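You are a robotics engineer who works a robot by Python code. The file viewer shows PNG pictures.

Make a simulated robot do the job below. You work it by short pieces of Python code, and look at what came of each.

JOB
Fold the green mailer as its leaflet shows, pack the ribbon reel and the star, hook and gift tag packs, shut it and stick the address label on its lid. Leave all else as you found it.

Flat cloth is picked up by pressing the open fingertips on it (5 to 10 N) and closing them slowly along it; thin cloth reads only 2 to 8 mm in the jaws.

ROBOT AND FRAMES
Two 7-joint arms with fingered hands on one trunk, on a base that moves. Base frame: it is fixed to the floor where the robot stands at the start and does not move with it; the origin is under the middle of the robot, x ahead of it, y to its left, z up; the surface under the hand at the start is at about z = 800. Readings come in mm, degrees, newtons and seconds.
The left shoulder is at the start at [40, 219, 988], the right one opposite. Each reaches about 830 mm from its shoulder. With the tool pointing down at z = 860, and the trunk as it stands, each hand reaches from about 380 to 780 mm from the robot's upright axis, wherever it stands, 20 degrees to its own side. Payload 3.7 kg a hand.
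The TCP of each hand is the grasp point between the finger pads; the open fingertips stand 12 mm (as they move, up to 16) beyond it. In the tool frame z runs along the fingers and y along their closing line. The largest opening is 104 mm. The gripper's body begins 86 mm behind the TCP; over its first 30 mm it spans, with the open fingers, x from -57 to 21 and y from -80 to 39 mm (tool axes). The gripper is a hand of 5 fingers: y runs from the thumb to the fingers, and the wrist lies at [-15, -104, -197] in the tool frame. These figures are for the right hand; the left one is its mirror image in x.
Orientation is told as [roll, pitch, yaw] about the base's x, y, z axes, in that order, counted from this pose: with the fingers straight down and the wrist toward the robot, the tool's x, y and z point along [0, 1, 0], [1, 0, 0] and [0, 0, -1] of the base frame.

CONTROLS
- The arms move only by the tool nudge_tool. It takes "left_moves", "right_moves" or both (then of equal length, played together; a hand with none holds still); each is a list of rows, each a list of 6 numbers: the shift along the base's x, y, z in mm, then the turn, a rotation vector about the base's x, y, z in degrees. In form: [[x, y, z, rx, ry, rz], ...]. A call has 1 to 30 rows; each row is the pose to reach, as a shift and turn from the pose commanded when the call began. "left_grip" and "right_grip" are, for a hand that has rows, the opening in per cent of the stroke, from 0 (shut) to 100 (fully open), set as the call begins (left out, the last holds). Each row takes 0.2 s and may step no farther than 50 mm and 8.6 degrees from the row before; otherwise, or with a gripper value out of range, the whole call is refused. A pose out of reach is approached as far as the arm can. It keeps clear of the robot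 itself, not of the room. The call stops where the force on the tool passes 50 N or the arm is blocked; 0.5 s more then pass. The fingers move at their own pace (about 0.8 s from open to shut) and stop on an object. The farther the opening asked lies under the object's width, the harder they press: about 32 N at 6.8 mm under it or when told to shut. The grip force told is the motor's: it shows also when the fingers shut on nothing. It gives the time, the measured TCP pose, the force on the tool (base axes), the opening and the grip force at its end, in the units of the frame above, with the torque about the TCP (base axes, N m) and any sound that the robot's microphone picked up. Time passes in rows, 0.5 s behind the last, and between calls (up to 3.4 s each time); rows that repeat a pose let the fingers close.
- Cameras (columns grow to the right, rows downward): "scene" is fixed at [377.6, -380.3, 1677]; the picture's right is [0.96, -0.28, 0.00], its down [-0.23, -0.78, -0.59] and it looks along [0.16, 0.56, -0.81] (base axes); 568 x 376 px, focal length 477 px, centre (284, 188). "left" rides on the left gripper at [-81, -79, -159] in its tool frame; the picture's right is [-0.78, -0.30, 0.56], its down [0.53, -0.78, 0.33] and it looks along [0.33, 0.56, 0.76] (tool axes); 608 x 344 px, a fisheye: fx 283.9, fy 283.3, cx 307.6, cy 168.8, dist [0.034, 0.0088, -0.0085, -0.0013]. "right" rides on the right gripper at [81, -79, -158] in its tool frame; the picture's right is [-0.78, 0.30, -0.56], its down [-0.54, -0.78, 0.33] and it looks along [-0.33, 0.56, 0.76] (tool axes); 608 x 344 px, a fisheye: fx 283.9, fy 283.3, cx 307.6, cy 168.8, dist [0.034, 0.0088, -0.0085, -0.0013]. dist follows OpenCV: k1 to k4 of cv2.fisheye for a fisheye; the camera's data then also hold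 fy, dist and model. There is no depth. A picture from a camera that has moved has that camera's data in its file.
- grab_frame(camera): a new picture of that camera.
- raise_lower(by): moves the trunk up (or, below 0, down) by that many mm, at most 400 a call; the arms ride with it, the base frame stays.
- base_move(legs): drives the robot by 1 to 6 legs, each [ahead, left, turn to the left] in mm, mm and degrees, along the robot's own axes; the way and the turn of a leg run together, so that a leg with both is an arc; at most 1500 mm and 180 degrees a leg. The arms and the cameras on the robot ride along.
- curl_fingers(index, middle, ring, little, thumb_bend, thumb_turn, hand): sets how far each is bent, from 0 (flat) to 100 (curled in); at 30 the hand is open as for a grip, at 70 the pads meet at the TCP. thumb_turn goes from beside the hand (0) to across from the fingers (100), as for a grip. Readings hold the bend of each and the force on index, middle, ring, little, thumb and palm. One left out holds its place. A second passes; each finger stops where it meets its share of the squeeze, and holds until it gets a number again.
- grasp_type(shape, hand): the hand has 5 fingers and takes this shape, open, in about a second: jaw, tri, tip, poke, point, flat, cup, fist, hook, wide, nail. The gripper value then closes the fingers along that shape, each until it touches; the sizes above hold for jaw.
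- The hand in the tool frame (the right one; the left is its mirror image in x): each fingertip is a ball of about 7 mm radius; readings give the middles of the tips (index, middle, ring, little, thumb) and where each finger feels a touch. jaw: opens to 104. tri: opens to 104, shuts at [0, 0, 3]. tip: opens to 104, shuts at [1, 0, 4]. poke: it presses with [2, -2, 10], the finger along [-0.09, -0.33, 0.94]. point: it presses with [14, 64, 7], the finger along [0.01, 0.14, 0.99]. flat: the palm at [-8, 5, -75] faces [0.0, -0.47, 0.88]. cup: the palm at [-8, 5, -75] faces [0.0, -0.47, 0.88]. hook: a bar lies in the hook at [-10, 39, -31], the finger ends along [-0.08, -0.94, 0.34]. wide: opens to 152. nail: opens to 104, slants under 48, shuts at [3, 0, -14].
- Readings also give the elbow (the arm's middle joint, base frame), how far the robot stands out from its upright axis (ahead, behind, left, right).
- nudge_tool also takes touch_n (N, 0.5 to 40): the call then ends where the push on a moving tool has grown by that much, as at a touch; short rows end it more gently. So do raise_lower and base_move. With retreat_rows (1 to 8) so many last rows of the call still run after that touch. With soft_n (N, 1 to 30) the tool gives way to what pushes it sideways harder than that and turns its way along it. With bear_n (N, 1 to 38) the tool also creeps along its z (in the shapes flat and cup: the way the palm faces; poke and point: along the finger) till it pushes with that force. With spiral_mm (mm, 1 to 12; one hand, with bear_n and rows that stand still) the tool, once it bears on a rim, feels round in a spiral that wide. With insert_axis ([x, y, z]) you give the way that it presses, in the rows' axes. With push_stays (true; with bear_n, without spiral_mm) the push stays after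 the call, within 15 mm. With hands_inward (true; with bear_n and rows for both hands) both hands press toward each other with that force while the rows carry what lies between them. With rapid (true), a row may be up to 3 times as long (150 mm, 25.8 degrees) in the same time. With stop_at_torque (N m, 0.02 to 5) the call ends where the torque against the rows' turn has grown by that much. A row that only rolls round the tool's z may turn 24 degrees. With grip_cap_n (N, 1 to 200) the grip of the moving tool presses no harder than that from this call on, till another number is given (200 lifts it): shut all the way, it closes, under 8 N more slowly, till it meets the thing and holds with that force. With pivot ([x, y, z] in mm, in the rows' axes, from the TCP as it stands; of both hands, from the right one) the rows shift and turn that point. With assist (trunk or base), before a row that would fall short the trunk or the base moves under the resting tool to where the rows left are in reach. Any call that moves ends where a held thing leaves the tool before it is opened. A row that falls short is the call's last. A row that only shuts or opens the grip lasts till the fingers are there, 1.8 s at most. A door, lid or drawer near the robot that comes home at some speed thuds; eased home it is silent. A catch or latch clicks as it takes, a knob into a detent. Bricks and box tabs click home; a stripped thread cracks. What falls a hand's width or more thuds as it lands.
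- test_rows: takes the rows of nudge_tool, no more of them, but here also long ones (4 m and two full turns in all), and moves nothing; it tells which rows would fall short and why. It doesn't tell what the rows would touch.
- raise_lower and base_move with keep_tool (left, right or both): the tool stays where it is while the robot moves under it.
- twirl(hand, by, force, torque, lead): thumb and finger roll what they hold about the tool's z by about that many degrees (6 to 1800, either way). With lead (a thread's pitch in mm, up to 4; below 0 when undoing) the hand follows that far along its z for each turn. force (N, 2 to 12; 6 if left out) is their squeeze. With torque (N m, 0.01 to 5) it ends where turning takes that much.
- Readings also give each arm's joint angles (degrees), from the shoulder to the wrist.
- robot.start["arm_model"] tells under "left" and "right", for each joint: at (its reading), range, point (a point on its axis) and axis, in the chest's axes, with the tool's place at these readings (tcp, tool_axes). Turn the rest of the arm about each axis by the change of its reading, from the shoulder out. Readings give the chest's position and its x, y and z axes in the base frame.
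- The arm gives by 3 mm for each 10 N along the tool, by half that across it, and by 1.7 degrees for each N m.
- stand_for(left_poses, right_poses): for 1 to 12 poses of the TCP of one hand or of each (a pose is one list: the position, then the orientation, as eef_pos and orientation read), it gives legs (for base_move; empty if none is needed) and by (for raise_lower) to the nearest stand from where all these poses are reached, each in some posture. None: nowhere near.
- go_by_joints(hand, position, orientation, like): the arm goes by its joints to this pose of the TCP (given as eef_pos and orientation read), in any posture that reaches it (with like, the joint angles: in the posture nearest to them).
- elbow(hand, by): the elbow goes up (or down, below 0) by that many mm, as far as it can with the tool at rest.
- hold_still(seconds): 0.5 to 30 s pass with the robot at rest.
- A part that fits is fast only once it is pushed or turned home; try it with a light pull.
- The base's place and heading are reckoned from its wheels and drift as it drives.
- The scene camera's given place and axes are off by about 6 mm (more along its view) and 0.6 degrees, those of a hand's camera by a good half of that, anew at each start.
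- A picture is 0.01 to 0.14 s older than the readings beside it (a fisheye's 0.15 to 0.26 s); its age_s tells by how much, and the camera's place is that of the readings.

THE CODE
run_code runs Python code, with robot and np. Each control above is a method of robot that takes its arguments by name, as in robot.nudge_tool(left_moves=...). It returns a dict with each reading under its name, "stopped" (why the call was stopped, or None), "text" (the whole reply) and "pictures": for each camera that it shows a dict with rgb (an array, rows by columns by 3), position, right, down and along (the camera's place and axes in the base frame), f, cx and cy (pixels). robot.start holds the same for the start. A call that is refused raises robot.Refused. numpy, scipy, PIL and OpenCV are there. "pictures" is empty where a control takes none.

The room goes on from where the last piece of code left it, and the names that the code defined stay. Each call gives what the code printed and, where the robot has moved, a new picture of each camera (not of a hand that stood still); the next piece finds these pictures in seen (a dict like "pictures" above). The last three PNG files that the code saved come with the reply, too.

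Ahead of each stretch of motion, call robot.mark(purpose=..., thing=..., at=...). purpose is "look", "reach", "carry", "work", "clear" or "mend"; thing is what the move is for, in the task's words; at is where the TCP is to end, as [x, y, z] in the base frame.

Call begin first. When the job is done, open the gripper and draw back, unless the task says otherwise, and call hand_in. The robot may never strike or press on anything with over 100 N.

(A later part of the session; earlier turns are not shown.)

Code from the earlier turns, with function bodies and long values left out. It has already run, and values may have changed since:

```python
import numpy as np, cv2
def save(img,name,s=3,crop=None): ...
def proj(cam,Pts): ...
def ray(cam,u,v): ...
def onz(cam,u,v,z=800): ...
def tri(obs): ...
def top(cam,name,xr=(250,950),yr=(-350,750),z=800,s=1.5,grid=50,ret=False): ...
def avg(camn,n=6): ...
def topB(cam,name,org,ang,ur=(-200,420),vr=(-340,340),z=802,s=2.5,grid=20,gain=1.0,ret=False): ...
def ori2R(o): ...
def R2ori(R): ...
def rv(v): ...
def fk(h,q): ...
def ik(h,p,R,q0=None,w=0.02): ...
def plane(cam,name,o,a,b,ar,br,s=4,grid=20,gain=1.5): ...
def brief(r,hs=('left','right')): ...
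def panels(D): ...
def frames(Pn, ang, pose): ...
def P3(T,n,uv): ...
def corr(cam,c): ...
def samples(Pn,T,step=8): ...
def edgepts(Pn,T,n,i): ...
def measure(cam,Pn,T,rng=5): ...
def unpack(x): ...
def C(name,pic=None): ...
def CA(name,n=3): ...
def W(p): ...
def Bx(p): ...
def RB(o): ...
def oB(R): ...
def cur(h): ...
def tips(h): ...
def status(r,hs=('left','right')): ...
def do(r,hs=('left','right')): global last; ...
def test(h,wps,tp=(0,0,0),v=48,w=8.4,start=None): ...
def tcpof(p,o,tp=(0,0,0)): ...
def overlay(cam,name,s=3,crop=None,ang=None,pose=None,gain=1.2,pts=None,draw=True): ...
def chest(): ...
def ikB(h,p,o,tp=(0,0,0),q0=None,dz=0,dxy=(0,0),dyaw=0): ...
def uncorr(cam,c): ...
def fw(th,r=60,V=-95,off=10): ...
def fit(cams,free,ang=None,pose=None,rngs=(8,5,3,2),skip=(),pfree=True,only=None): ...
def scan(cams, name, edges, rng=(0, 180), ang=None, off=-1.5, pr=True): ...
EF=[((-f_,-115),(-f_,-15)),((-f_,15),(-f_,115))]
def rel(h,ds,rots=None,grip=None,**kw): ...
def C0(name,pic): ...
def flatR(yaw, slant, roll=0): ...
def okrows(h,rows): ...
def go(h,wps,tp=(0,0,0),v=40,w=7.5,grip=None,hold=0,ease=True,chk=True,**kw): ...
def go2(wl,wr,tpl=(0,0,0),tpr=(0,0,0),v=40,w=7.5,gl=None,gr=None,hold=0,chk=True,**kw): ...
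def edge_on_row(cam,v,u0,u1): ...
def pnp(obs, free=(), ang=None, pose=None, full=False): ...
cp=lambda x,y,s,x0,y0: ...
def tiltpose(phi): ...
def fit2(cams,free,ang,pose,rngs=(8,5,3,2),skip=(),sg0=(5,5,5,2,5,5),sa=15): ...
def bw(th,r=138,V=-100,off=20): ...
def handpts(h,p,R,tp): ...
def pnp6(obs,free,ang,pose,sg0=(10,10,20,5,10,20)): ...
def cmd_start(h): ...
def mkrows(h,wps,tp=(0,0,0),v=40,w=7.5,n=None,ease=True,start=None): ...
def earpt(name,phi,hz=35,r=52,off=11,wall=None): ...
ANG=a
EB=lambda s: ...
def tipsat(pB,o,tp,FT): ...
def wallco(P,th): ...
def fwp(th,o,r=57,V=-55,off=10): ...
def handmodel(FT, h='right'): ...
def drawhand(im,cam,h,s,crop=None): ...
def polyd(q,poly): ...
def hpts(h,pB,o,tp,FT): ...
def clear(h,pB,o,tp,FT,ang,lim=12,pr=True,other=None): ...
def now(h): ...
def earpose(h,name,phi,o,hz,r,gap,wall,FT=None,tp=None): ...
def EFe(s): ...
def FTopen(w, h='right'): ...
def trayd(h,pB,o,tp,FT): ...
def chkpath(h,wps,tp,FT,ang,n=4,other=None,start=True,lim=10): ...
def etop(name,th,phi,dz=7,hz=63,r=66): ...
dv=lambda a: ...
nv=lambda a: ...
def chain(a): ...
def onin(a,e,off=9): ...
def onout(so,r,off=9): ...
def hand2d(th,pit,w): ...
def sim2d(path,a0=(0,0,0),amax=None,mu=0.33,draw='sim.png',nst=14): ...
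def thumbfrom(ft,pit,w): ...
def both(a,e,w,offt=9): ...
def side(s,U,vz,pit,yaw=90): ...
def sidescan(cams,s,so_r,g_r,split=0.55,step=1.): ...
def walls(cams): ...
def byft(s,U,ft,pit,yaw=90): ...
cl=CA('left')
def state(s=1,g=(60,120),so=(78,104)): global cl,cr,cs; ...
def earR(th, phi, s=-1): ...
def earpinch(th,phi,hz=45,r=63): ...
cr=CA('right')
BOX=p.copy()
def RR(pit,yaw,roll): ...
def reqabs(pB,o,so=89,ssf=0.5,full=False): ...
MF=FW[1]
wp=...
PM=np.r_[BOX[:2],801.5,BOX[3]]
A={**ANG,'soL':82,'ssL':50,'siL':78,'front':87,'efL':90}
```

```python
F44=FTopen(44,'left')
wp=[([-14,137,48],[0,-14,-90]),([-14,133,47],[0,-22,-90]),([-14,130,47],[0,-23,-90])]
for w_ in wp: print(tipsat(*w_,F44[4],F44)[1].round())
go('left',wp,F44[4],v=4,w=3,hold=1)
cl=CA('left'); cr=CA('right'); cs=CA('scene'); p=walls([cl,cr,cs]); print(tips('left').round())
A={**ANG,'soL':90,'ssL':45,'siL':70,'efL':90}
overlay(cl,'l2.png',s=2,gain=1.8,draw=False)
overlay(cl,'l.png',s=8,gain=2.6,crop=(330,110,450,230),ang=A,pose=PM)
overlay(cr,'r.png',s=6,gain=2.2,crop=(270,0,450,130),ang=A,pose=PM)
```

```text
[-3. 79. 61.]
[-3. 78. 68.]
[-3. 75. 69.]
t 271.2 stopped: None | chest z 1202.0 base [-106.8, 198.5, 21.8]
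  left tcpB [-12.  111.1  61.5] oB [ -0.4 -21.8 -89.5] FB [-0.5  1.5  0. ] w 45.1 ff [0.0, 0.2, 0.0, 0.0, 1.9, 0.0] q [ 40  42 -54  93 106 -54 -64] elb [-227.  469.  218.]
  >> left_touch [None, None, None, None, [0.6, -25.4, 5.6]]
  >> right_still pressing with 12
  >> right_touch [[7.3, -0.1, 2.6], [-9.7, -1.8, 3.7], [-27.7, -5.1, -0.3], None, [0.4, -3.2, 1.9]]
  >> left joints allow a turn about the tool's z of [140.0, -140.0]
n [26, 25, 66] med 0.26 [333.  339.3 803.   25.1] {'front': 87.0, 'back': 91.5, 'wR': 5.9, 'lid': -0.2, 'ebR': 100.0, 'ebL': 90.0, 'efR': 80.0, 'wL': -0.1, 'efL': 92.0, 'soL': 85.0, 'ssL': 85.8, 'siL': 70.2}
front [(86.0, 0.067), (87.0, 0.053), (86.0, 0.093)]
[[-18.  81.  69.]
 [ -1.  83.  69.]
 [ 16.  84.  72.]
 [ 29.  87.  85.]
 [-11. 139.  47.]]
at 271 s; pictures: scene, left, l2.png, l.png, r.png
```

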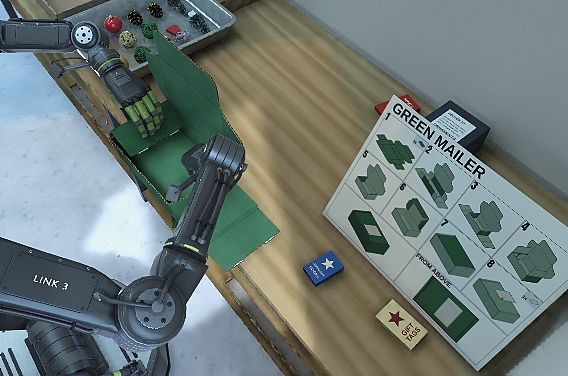

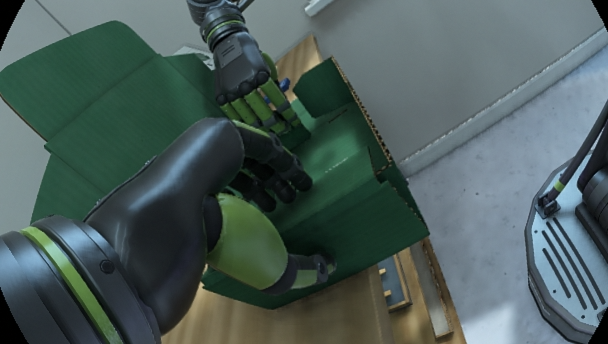

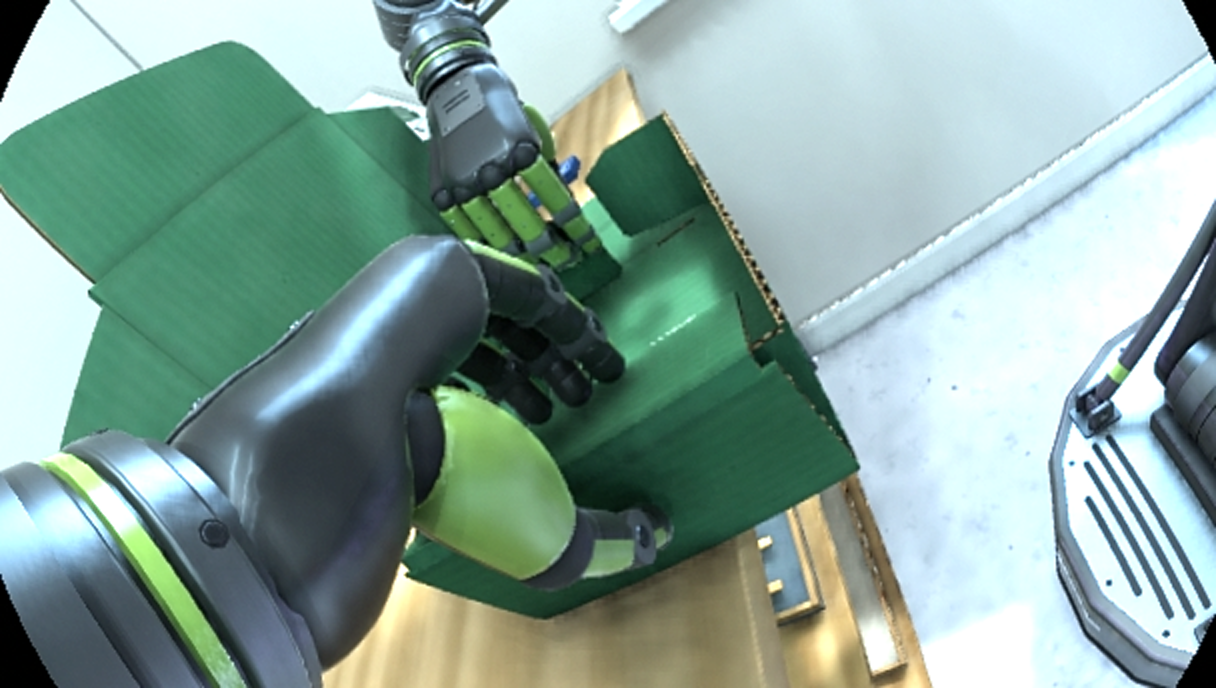

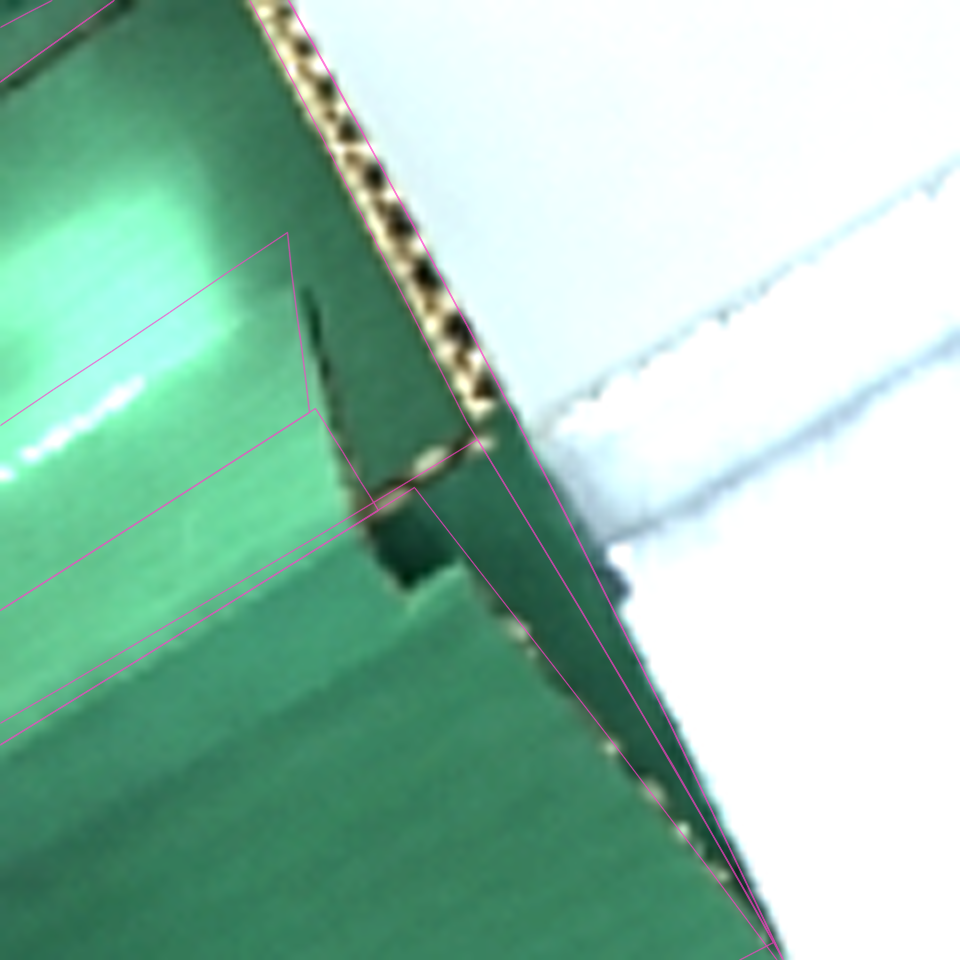

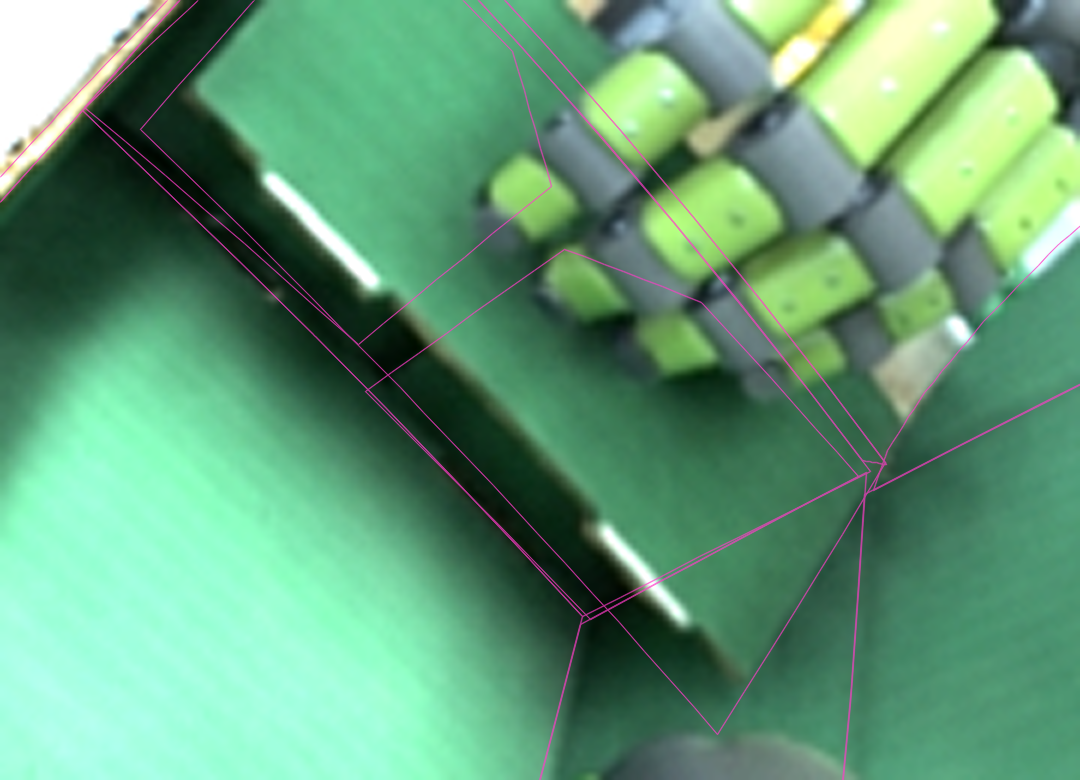

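```python
rel('left',[[0,-3,0],[0,-6,0],[0,-8.5,0],[0,-8.5,0]],touch_n=7)
cl=CA('left'); cr=CA('right'); cs=CA('scene'); p=walls([cl,cr,cs]); print(tips('left').round())
A={**ANG,'soL':90,'ssL':45,'siL':70,'efL':90}
overlay(cl,'l.png',s=8,gain=2.6,crop=(330,110,450,230),ang=A,pose=PM)
overlay(cr,'r.png',s=6,gain=2.2,crop=(270,0,450,130),ang=A,pose=PM)
```

```text
t 272.6 stopped: None | chest z 1200.7 base [-106.8, 198.5, 21.8]
  left tcpB [-14.5 105.8  61.9] oB [ -0.4 -21.5 -89.7] FB [-0.3  6.5  1.2] w 46.9 ff [0.0, 0.4, 0.0, 0.0, 6.7, 0.1] q [ 41  41 -54  94 105 -54 -62] elb [-221.  466.  215.]
  >> left_touch [None, [12.8, 25.4, 10.6], None, None, [0.1, -28.2, 5.0]]
  >> right_still pressing with 12
  >> right_touch [[7.4, -0.3, 3.3], [-10.8, -2.7, 4.2], [-25.8, -5.7, -0.6], None, [-0.4, -3.7, 2.1]]
  >> left joints allow a turn about the tool's z of [140.0, -140.0]
n [12, 22, 67] med 0.19 [332.9 337.5 803.   25.6] {'front': 86.0, 'back': 91.5, 'wR': 5.9, 'lid': -0.2, 'ebR': 100.0, 'ebL': 90.0, 'efR': 80.0, 'wL': -0.1, 'efL': 92.0, 'soL': 85.0, 'ssL': 85.8, 'siL': 70.2}
front [(83.5, 0.054), (85.5, 0.044), (72.5, 0.076)]
[[-20.  76.  69.]
 [ -3.  78.  69.]
 [ 14.  79.  72.]
 [ 27.  81.  85.]
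 [-16. 135.  47.]]
at 273 s; pictures: scene, left, l.png, r.png
```

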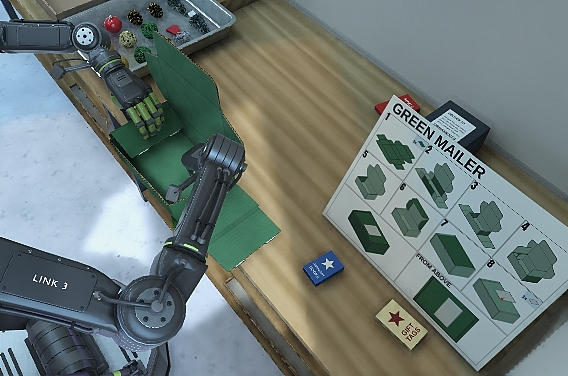

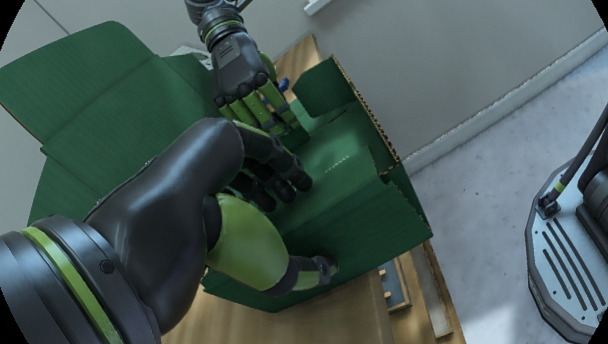

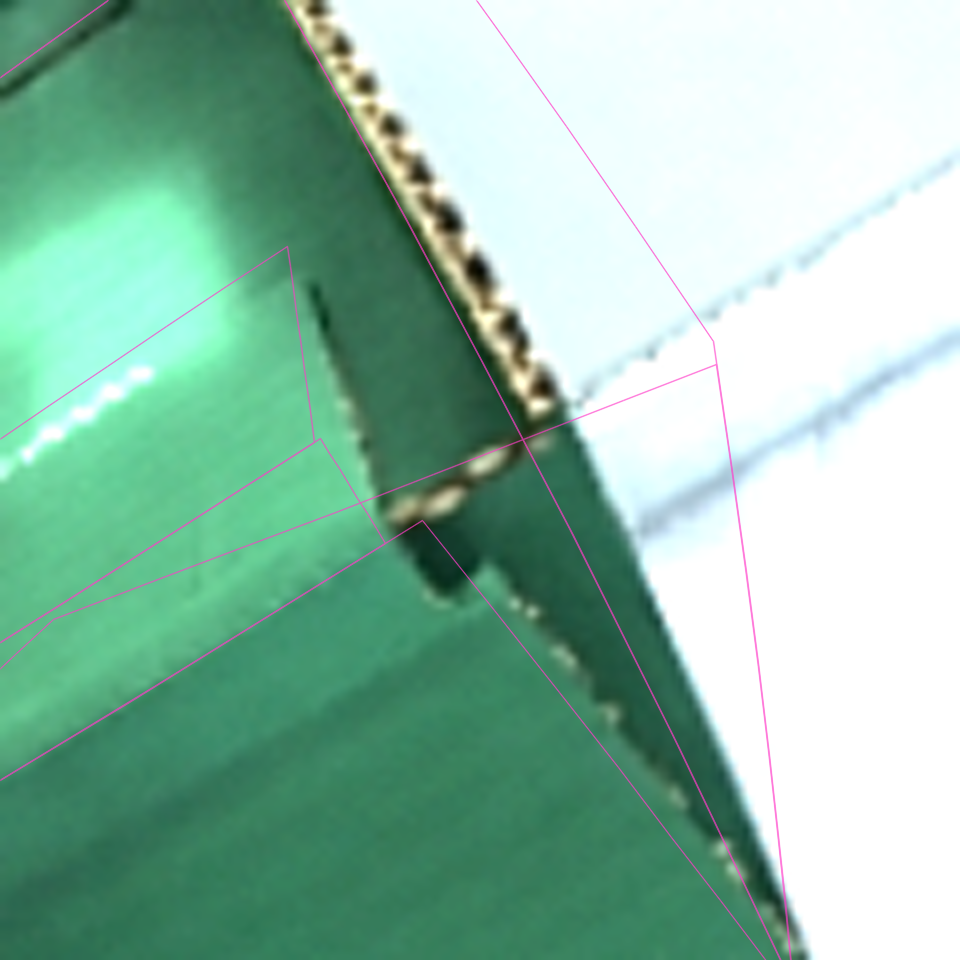

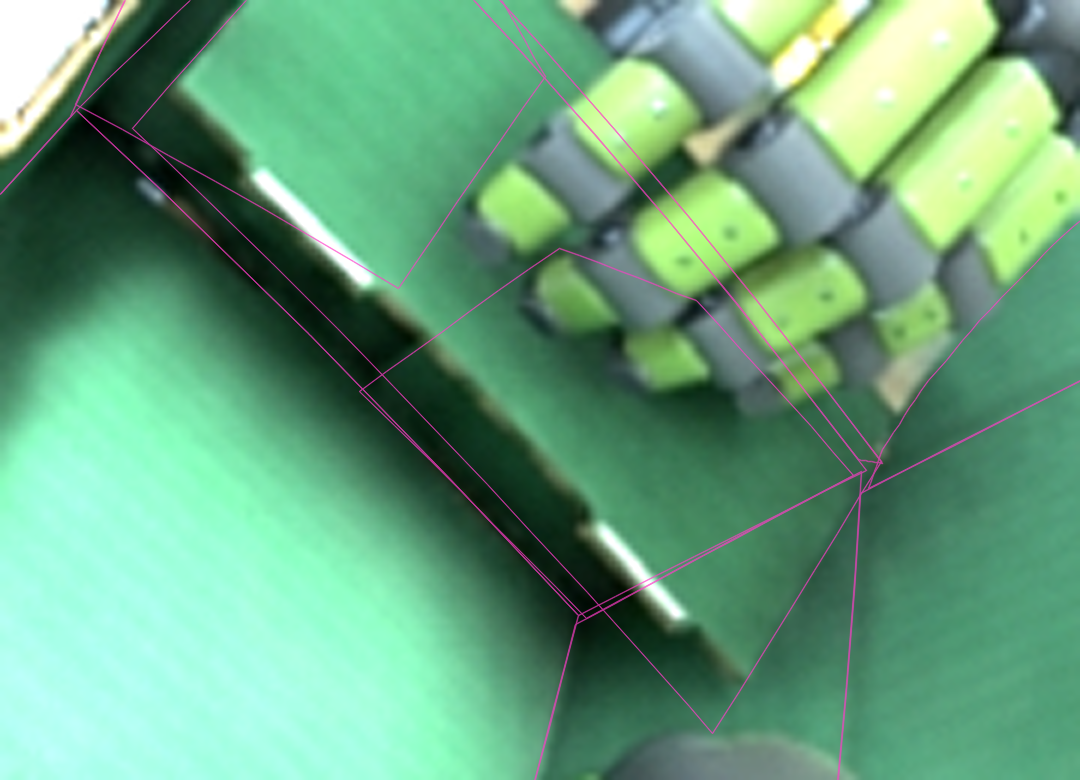

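```python
BOX=p.copy()
robot.mark(purpose='mend',thing='back wall of the green mailer (ease it back to just short of upright)',at=(cur('right')[0]+[2,1,5]).round().tolist())
Rb=rv([0,0,BOX[3]]); rows=lambda ds:[np.r_[Rb@np.array(d[:3],float),Rb@np.array(d[3:],float)].round(2).tolist() for d in ds]
do(robot.nudge_tool(left_moves=rows([[0,3,0,0,0,0],[0,4,0,0,0,0],[0,4,0,0,0,0]]),right_moves=rows([[0.5,0,3,0,0.5,0],[1.5,0,5.5,0,1.5,0],[2.5,0,7.5,0,2.5,0]])))
cl=CA('left'); cr=CA('right'); cs=CA('scene'); p=walls([cl,cr,cs]); ANG['front']=scan([cr],'front',EF,(78,100))[0][0]; BOX=p.copy(); PM=np.r_[BOX[:2],801.5,BOX[3]]; print(tips('left').round())
A={**ANG,'soL':82,'ssL':40,'siL':80,'efL':90}
overlay(cl,'l.png',s=8,gain=2.6,crop=(330,110,450,230),ang=A,pose=PM)
overlay(cr,'r.png',s=6,gain=2.2,crop=(270,0,450,130),ang=A,pose=PM)
```

```text
t 273.6 stopped: None | chest z 1200.5 base [-106.7, 198.4, 21.8]
  left tcpB [-10.3 107.8  61.7] oB [ -0.5 -21.8 -90.1] FB [-0.2  2.2  0.1] w 44.0 ff [1.3, 1.3, 0.0, 0.0, 4.7, 0.0] q [ 40  42 -54  94 105 -54 -63] elb [-217.  470.  215.]
  right tcpB [  15.1 -104.8   40.8] oB [-4.5  0.6 89.5] FB [ 1.2 -1.5  1.5] w 0.1 ff [16.8, 3.1, 1.0, 0.0, 22.8, 0.0] q [ 50  40 -58  86  89 -68 -62] elb [-243. -354.  241.]
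  >> left_touch [[-6.3, 25.5, 7.6], [12.7, 28.8, 10.2], None, None, [0.7, -22.4, 3.9]]
  >> right_touch [[6.5, -0.5, 3.4], [-9.9, -3.3, 3.8], [-26.1, -4.9, -1.2], None, [0.2, -2.7, 2.3]]
  >> left joints allow a turn about the tool's z of [140.0, -140.0]
  >> right joints allow a turn about the tool's z of [150.0, -130.0]
n [20, 30, 65] med 0.31 [337.3 334.7 803.   25.4] {'front': 72.5, 'back': 92.0, 'wR': 5.9, 'lid': -0.2, 'ebR': 100.0, 'ebL': 90.0, 'efR': 80.0, 'wL': -0.1, 'efL': 92.0, 'soL': 85.0, 'ssL': 85.8, 'siL': 70.2}
front [(86.0, 0.07), (86.5, 0.056), (85.5, 0.076)]
front [(86.5, 0.056)]
[[-19.  82.  69.]
 [ -2.  83.  69.]
 [ 14.  85.  72.]
 [ 27.  87.  85.]
 [-14. 137.  49.]]
at 274 s; pictures: scene, l.png, r.png
```

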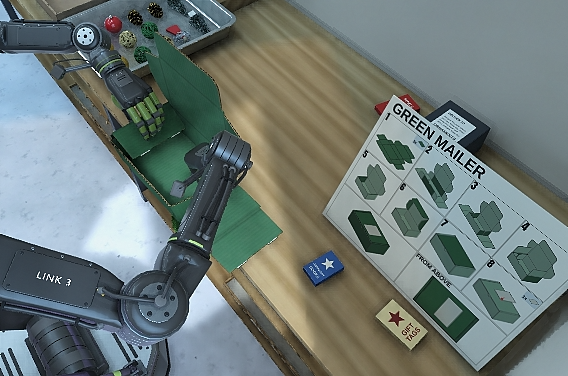

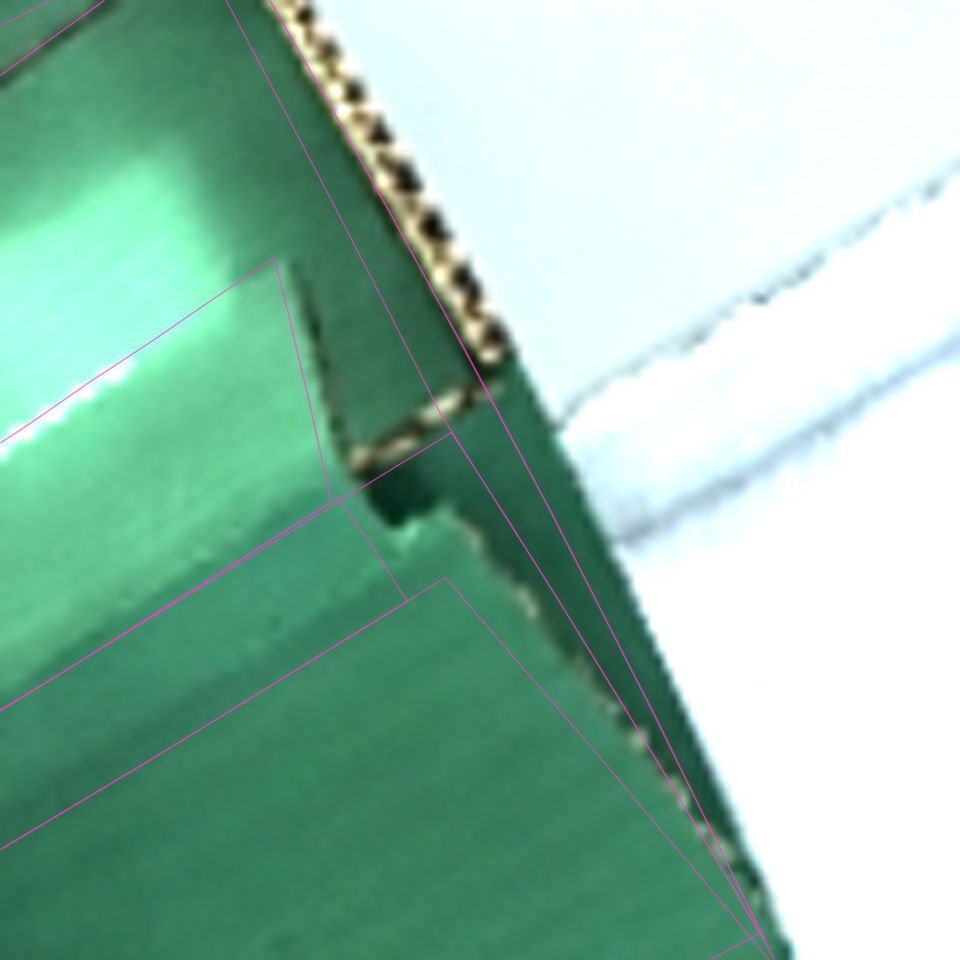

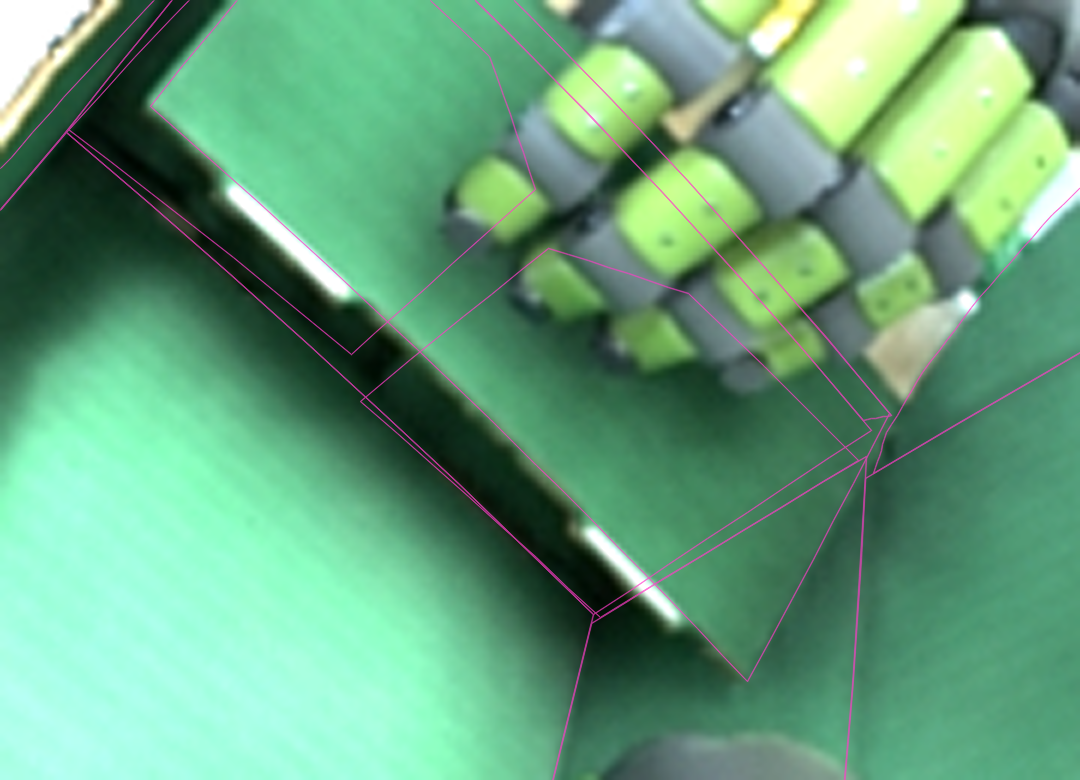

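```python
a,p=fit([cl,cr,cs],['back','lid','wL'],skip=('ebR','ebL','efR','efL','front','siL'),rngs=(4,3,2))
overlay(cs,'s.png',s=8,crop=(90,70,200,180),gain=1.7,draw=False)
overlay(cr,'r.png',s=2,gain=1.7,ang=A,pose=BOX)
overlay(cl,'l.png',s=2,gain=1.7,ang=A,pose=BOX)
print(Bx(cur('right')[0]))
```

```text
n [20, 30, 65] med 0.29 [337.4 334.8 803.   25.4] {'front': 86.5, 'back': 92.5, 'wR': 5.9, 'lid': -0.9, 'ebR': 100.0, 'ebL': 90.0, 'efR': 80.0, 'wL': -0.9, 'efL': 92.0, 'soL': 85.0, 'ssL': 85.8, 'siL': 70.2}
[  12.8 -100.3   40.8]
at 274 s; pictures: s.png, r.png, l.png
```

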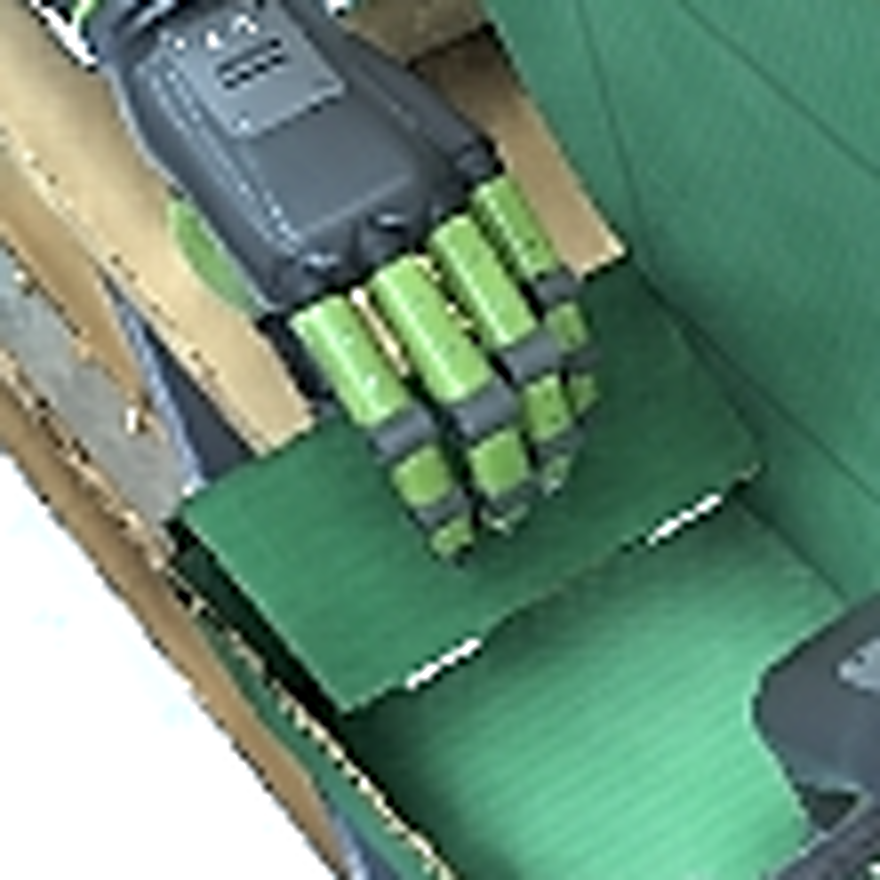

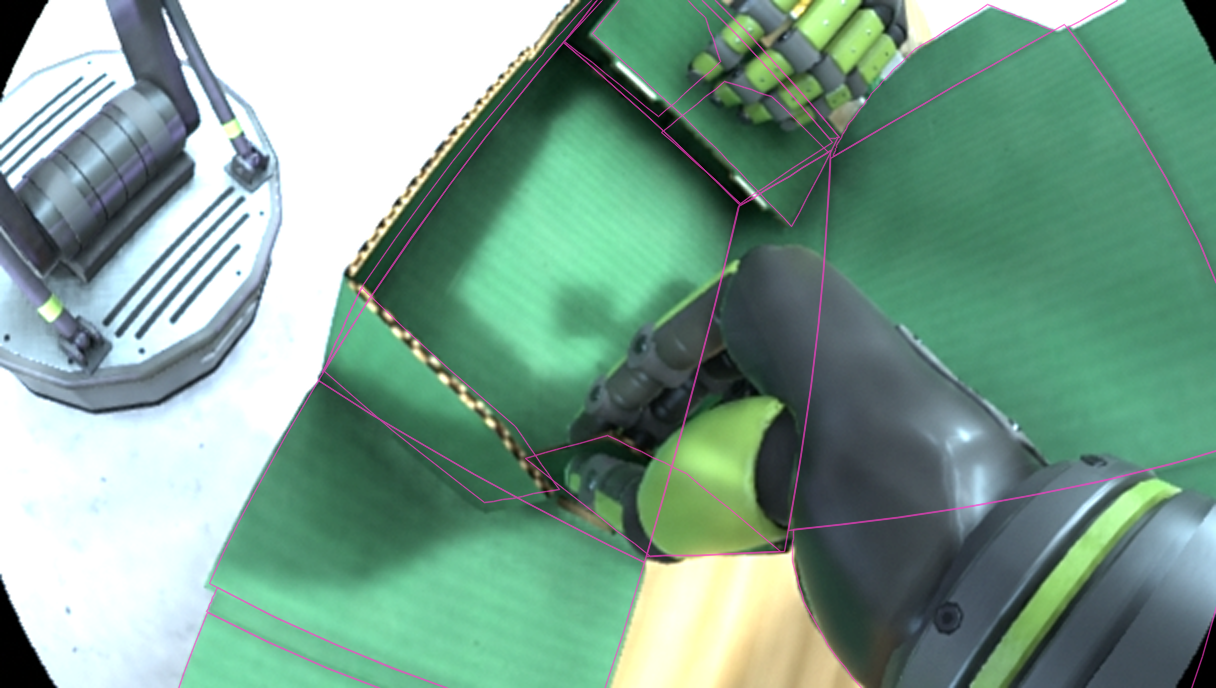

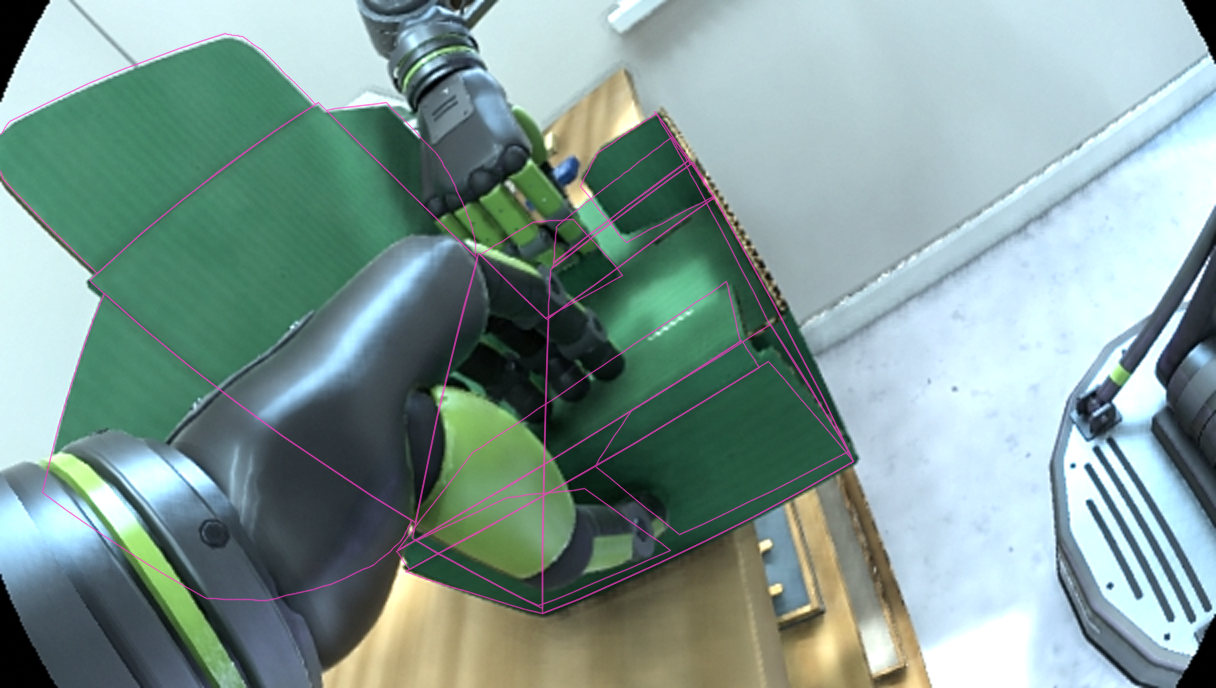

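```python
Rb=rv([0,0,BOX[3]])
do(robot.nudge_tool(left_moves=rows([[0,2,0,0,0,0],[0,3,0,0,0,0],[0,3,0,0,0,0]]),right_moves=rows([[1,0,2,0,0.7,0],[2,0,4,0,1.4,0],[3,0,5.5,0,2,0]])))
cl=CA('left'); cr=CA('right'); cs=CA('scene'); p=walls([cl,cr,cs]); ANG['front']=scan([cr],'front',EF,(78,100))[0][0]; BOX=p.copy(); PM=np.r_[BOX[:2],801.5,BOX[3]]; print(tips('left').round())
A={**ANG,'soL':82,'ssL':40,'siL':80,'efL':90}
overlay(cl,'l.png',s=8,gain=2.6,crop=(330,110,450,230),ang=A,pose=PM)
overlay(cr,'r.png',s=2,gain=1.7,ang=A,pose=PM)
```

```text
t 275.5 stopped: None | chest z 1200.6 base [-106.8, 198.4, 21.8]
  left tcpB [-15.3 112.9  62.7] oB [ -0.4 -21.8 -90.1] FB [0.5 0.9 0.6] w 43.0 ff [0.0, 0.7, 0.0, 0.0, 0.2, 0.0] q [ 40  42 -54  94 105 -54 -63] elb [-223.  477.  217.]
  right tcpB [ 15.7 -99.2  45.2] oB [-2.5  0.5 90. ] FB [-0.7 -0.7  0.6] w 0.1 ff [16.4, 3.1, 2.6, 0.0, 22.6, 0.0] q [ 52  38 -58  84  90 -71 -63] elb [-233. -344.  245.]
  >> left_touch [None, [13.7, 25.8, 10.1], None, None, None]
  >> right_touch [[7.1, 0.5, 2.7], [-9.3, -3.3, 4.2], [-27.1, -4.7, -0.5], None, [0.9, -4.0, 1.4]]
  >> left joints allow a turn about the tool's z of [140.0, -140.0]
  >> right joints allow a turn about the tool's z of [160.0, -130.0]
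n [19, 35, 76] med 0.3 [336.5 337.6 803.   25.6] {'front': 86.5, 'back': 87.7, 'wR': 5.9, 'lid': -0.2, 'ebR': 100.0, 'ebL': 90.0, 'efR': 80.0, 'wL': -0.1, 'efL': 92.0, 'soL': 85.0, 'ssL': 85.8, 'siL': 70.2}
front [(83.5, 0.061), (84.5, 0.052), (70.5, 0.073)]
front [(84.5, 0.052)]
[[-21.  82.  70.]
 [ -4.  82.  70.]
 [ 12.  83.  73.]
 [ 25.  85.  86.]
 [-15. 136.  49.]]
at 276 s; pictures: scene, right, l.png, r.png
```

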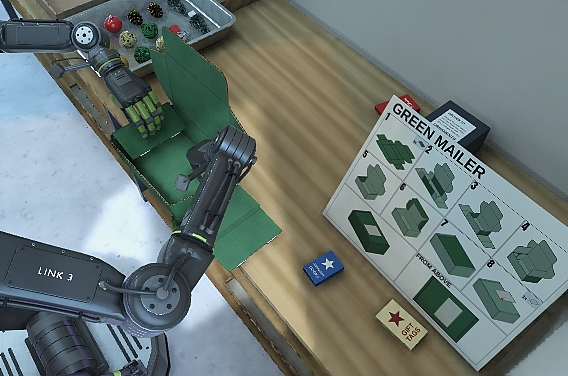

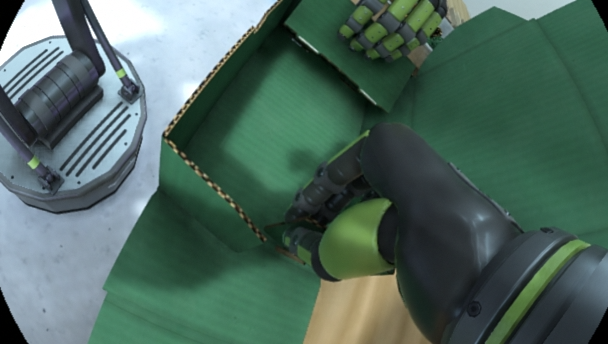

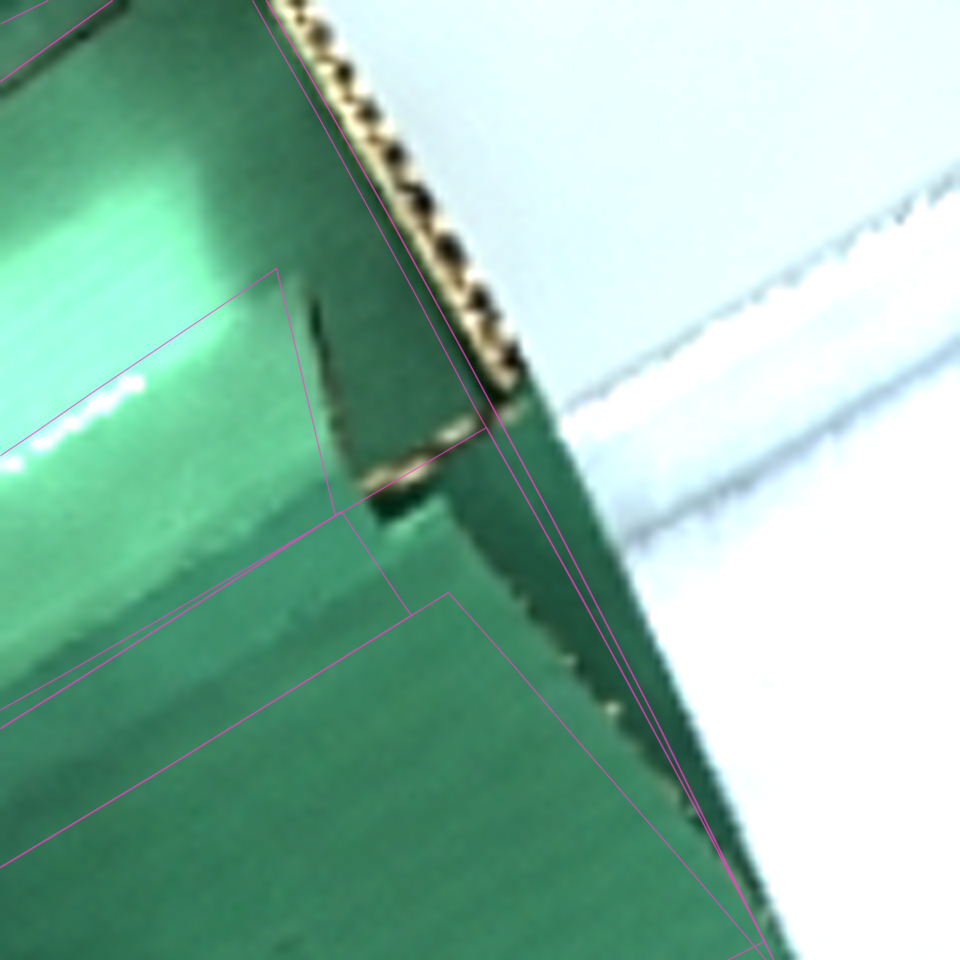

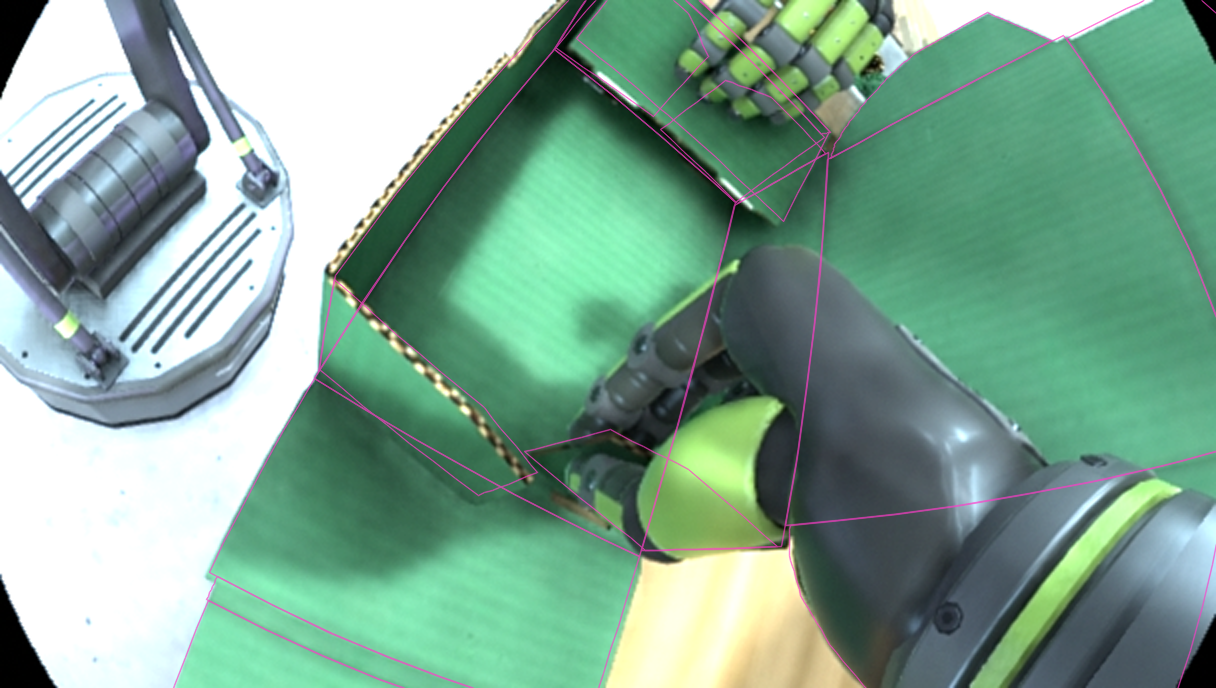

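```python
robot.mark(purpose='work',thing='left inner wall of the green mailer (roll it in till the tabs click)',at=tcpof([-14,117,42],[0,0,-90]))
wp=[([-15,131.5,49],[0,-20,-90]),([-15,130,48],[0,-14,-90]),([-15,130,47],[0,-7,-90])]
go('left',wp,F44[4],v=2.5,w=2.5,touch_n=7)
def look2(A0):
    global cl,cr,cs,BOX,PM
    cl=CA('left'); cr=CA('right'); cs=CA('scene'); p=walls([cl,cr,cs]); ANG['front']=scan([cr],'front',EF,(78,100),pr=False)[0][0]; BOX=p.copy(); PM=np.r_[BOX[:2],801.5,BOX[3]]; print(tips('left').round())
    A={**ANG,**A0}
    overlay(cl,'l.png',s=5,gain=2.4,crop=(280,100,480,260),ang=A,pose=PM)
    overlay(cr,'r.png',s=2,gain=1.7,ang=A,pose=PM)
look2({'soL':89,'ssL':55,'siL':80,'efL':90})
```

```text
t 277.8 stopped: None | chest z 1200.8 base [-106.8, 198.4, 21.8]
  left tcpB [-15.3 101.6  56.1] oB [  0.1  -7.1 -89.9] FB [ 0.2 -0.4  1.2] w 44.6 ff [0.4, 0.9, 0.1, 0.0, 0.8, 0.0] q [ 50  39 -64  97  89 -57 -44] elb [-192.  456.  240.]
  >> left_touch [[-6.3, 25.3, 9.0], [11.6, 27.6, 11.2], None, None, [-1.2, -23.1, 3.7]]
  >> right_touch [[6.5, -0.4, 2.9], [-10.1, -2.9, 4.0], [-26.0, -5.2, -0.6], None, [0.1, -3.5, 1.7]]
  >> left joints allow a turn about the tool's z of [150.0, -180.0]
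n [10, 31, 75] med 0.3 [336.2 337.7 803.   25.6] {'front': 84.5, 'back': 87.7, 'wR': 5.9, 'lid': -0.2, 'ebR': 100.0, 'ebL': 90.0, 'efR': 80.0, 'wL': -0.1, 'efL': 92.0, 'soL': 85.0, 'ssL': 85.8, 'siL': 70.2}
front [(82.0, 0.072), (83.5, 0.06), (70.0, 0.064)]
[[-20.  72.  56.]
 [ -4.  72.  56.]
 [ 13.  72.  59.]
 [ 26.  71.  72.]
 [-15. 131.  50.]]
at 278 s; pictures: scene, left, l.png, r.png
```

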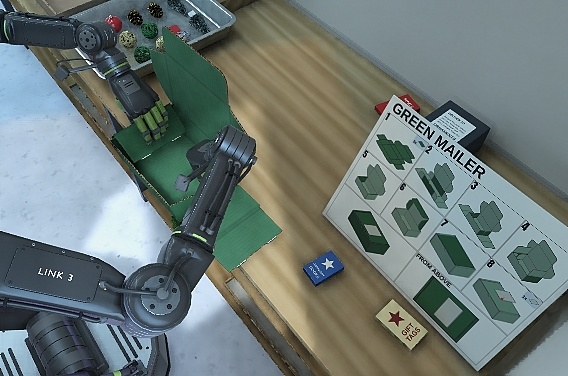

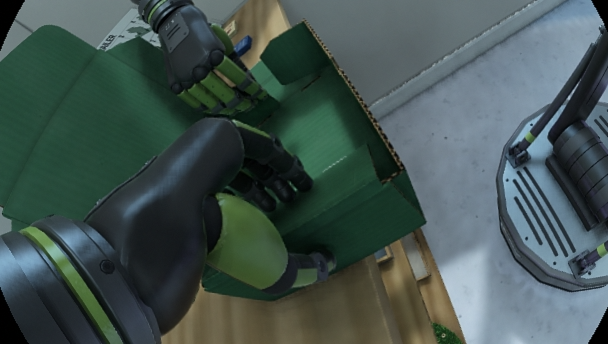

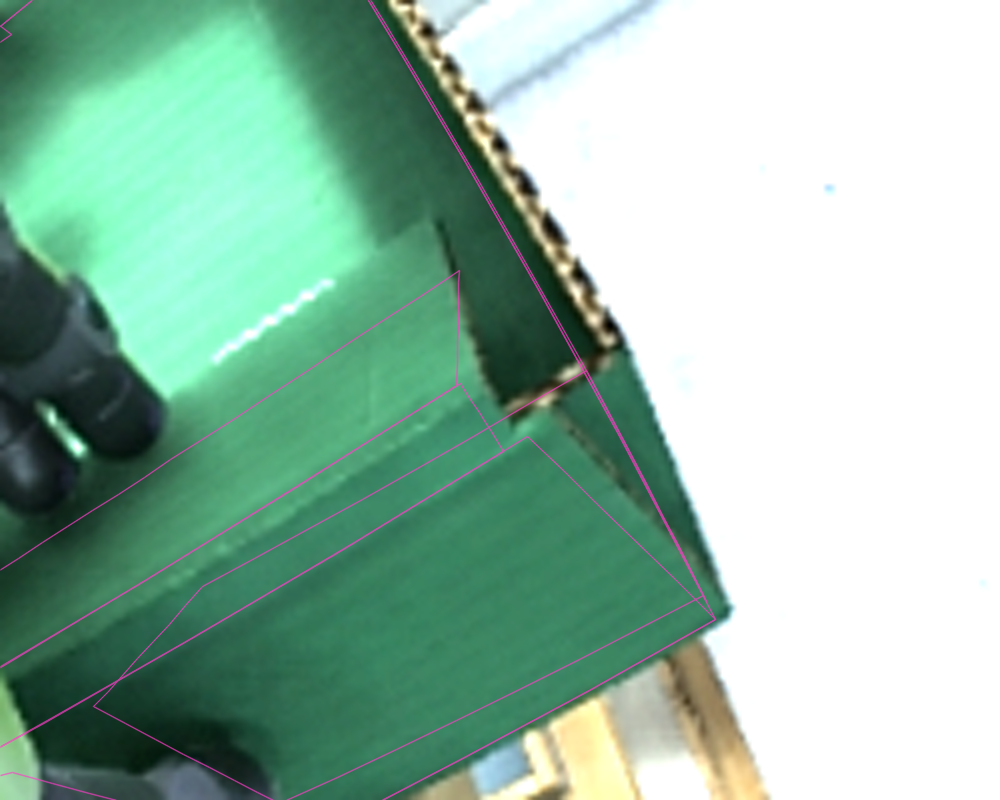

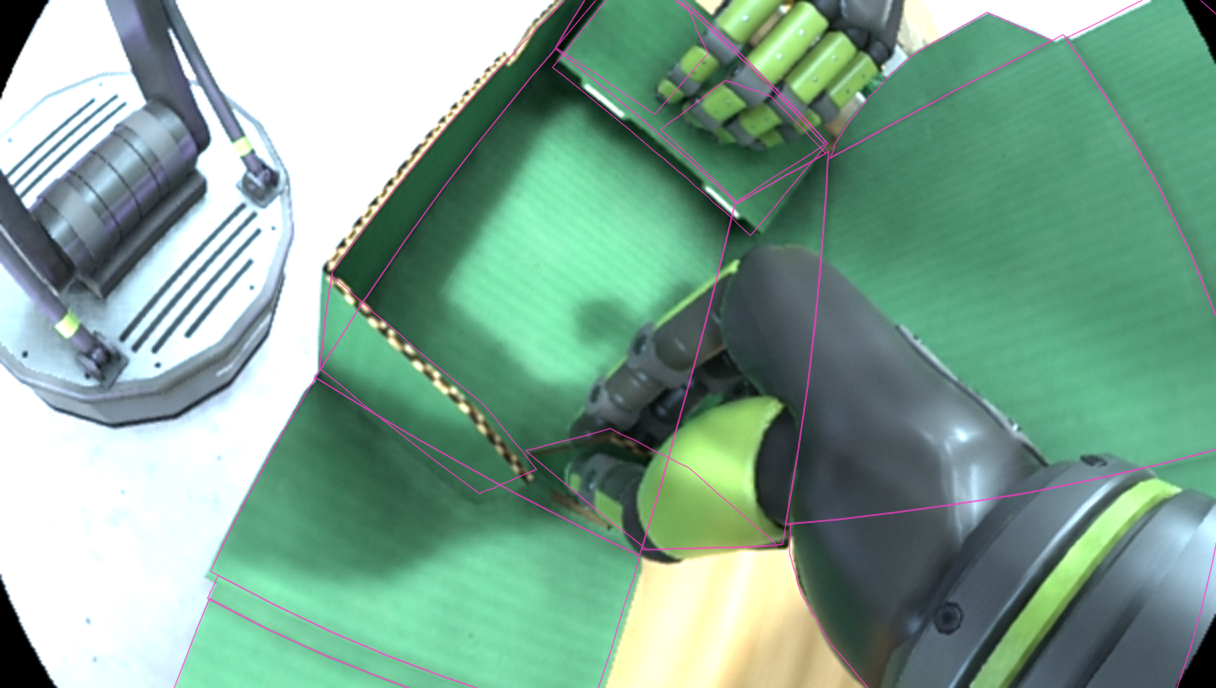

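```python
rel('left',[[0,5,-2,2,0,0],[0,8.5,-6,4,0,0],[0,8.5,-10,6,0,0]],grip=17,grip_cap_n=7)
look2({'soL':90,'ssL':70,'siL':85,'efL':90})
```

```text
t 278.9 stopped: None | chest z 1200.8 base [-106.8, 198.4, 21.8]
  left tcpB [-14.4 110.5  45.8] oB [  0.   -1.  -89.8] FB [-0.7 -0.   2.4] w 37.1 ff [1.4, 0.2, 0.4, 0.1, 1.4, 0.0] q [ 52  38 -66  97  84 -61 -40] elb [-179.  453.  244.]
  >> left_touch [[-5.8, 19.8, 7.1], None, [27.7, 17.9, 4.4], None, [0.4, -15.8, 1.3]]
  >> right_touch [[7.0, -1.0, 2.8], [-10.0, -3.7, 4.4], [-26.4, -4.2, 0.1], None, [-0.2, -4.3, 1.6]]
  >> left joints allow a turn about the tool's z of [150.0, -120.0]
n [13, 33, 79] med 0.36 [336.7 337.6 803.   25.3] {'front': 83.5, 'back': 87.8, 'wR': 5.9, 'lid': -0.2, 'ebR': 100.0, 'ebL': 90.0, 'efR': 80.0, 'wL': -0.1, 'efL': 92.0, 'soL': 85.0, 'ssL': 85.8, 'siL': 70.2}
front [(83.0, 0.083), (84.0, 0.057), (70.5, 0.064)]
[[-21.  85.  42.]
 [ -5.  85.  43.]
 [ 13.  88.  46.]
 [ 28.  88.  59.]
 [-16. 133.  43.]]
at 280 s; pictures: scene, left, l.png, r.png
```

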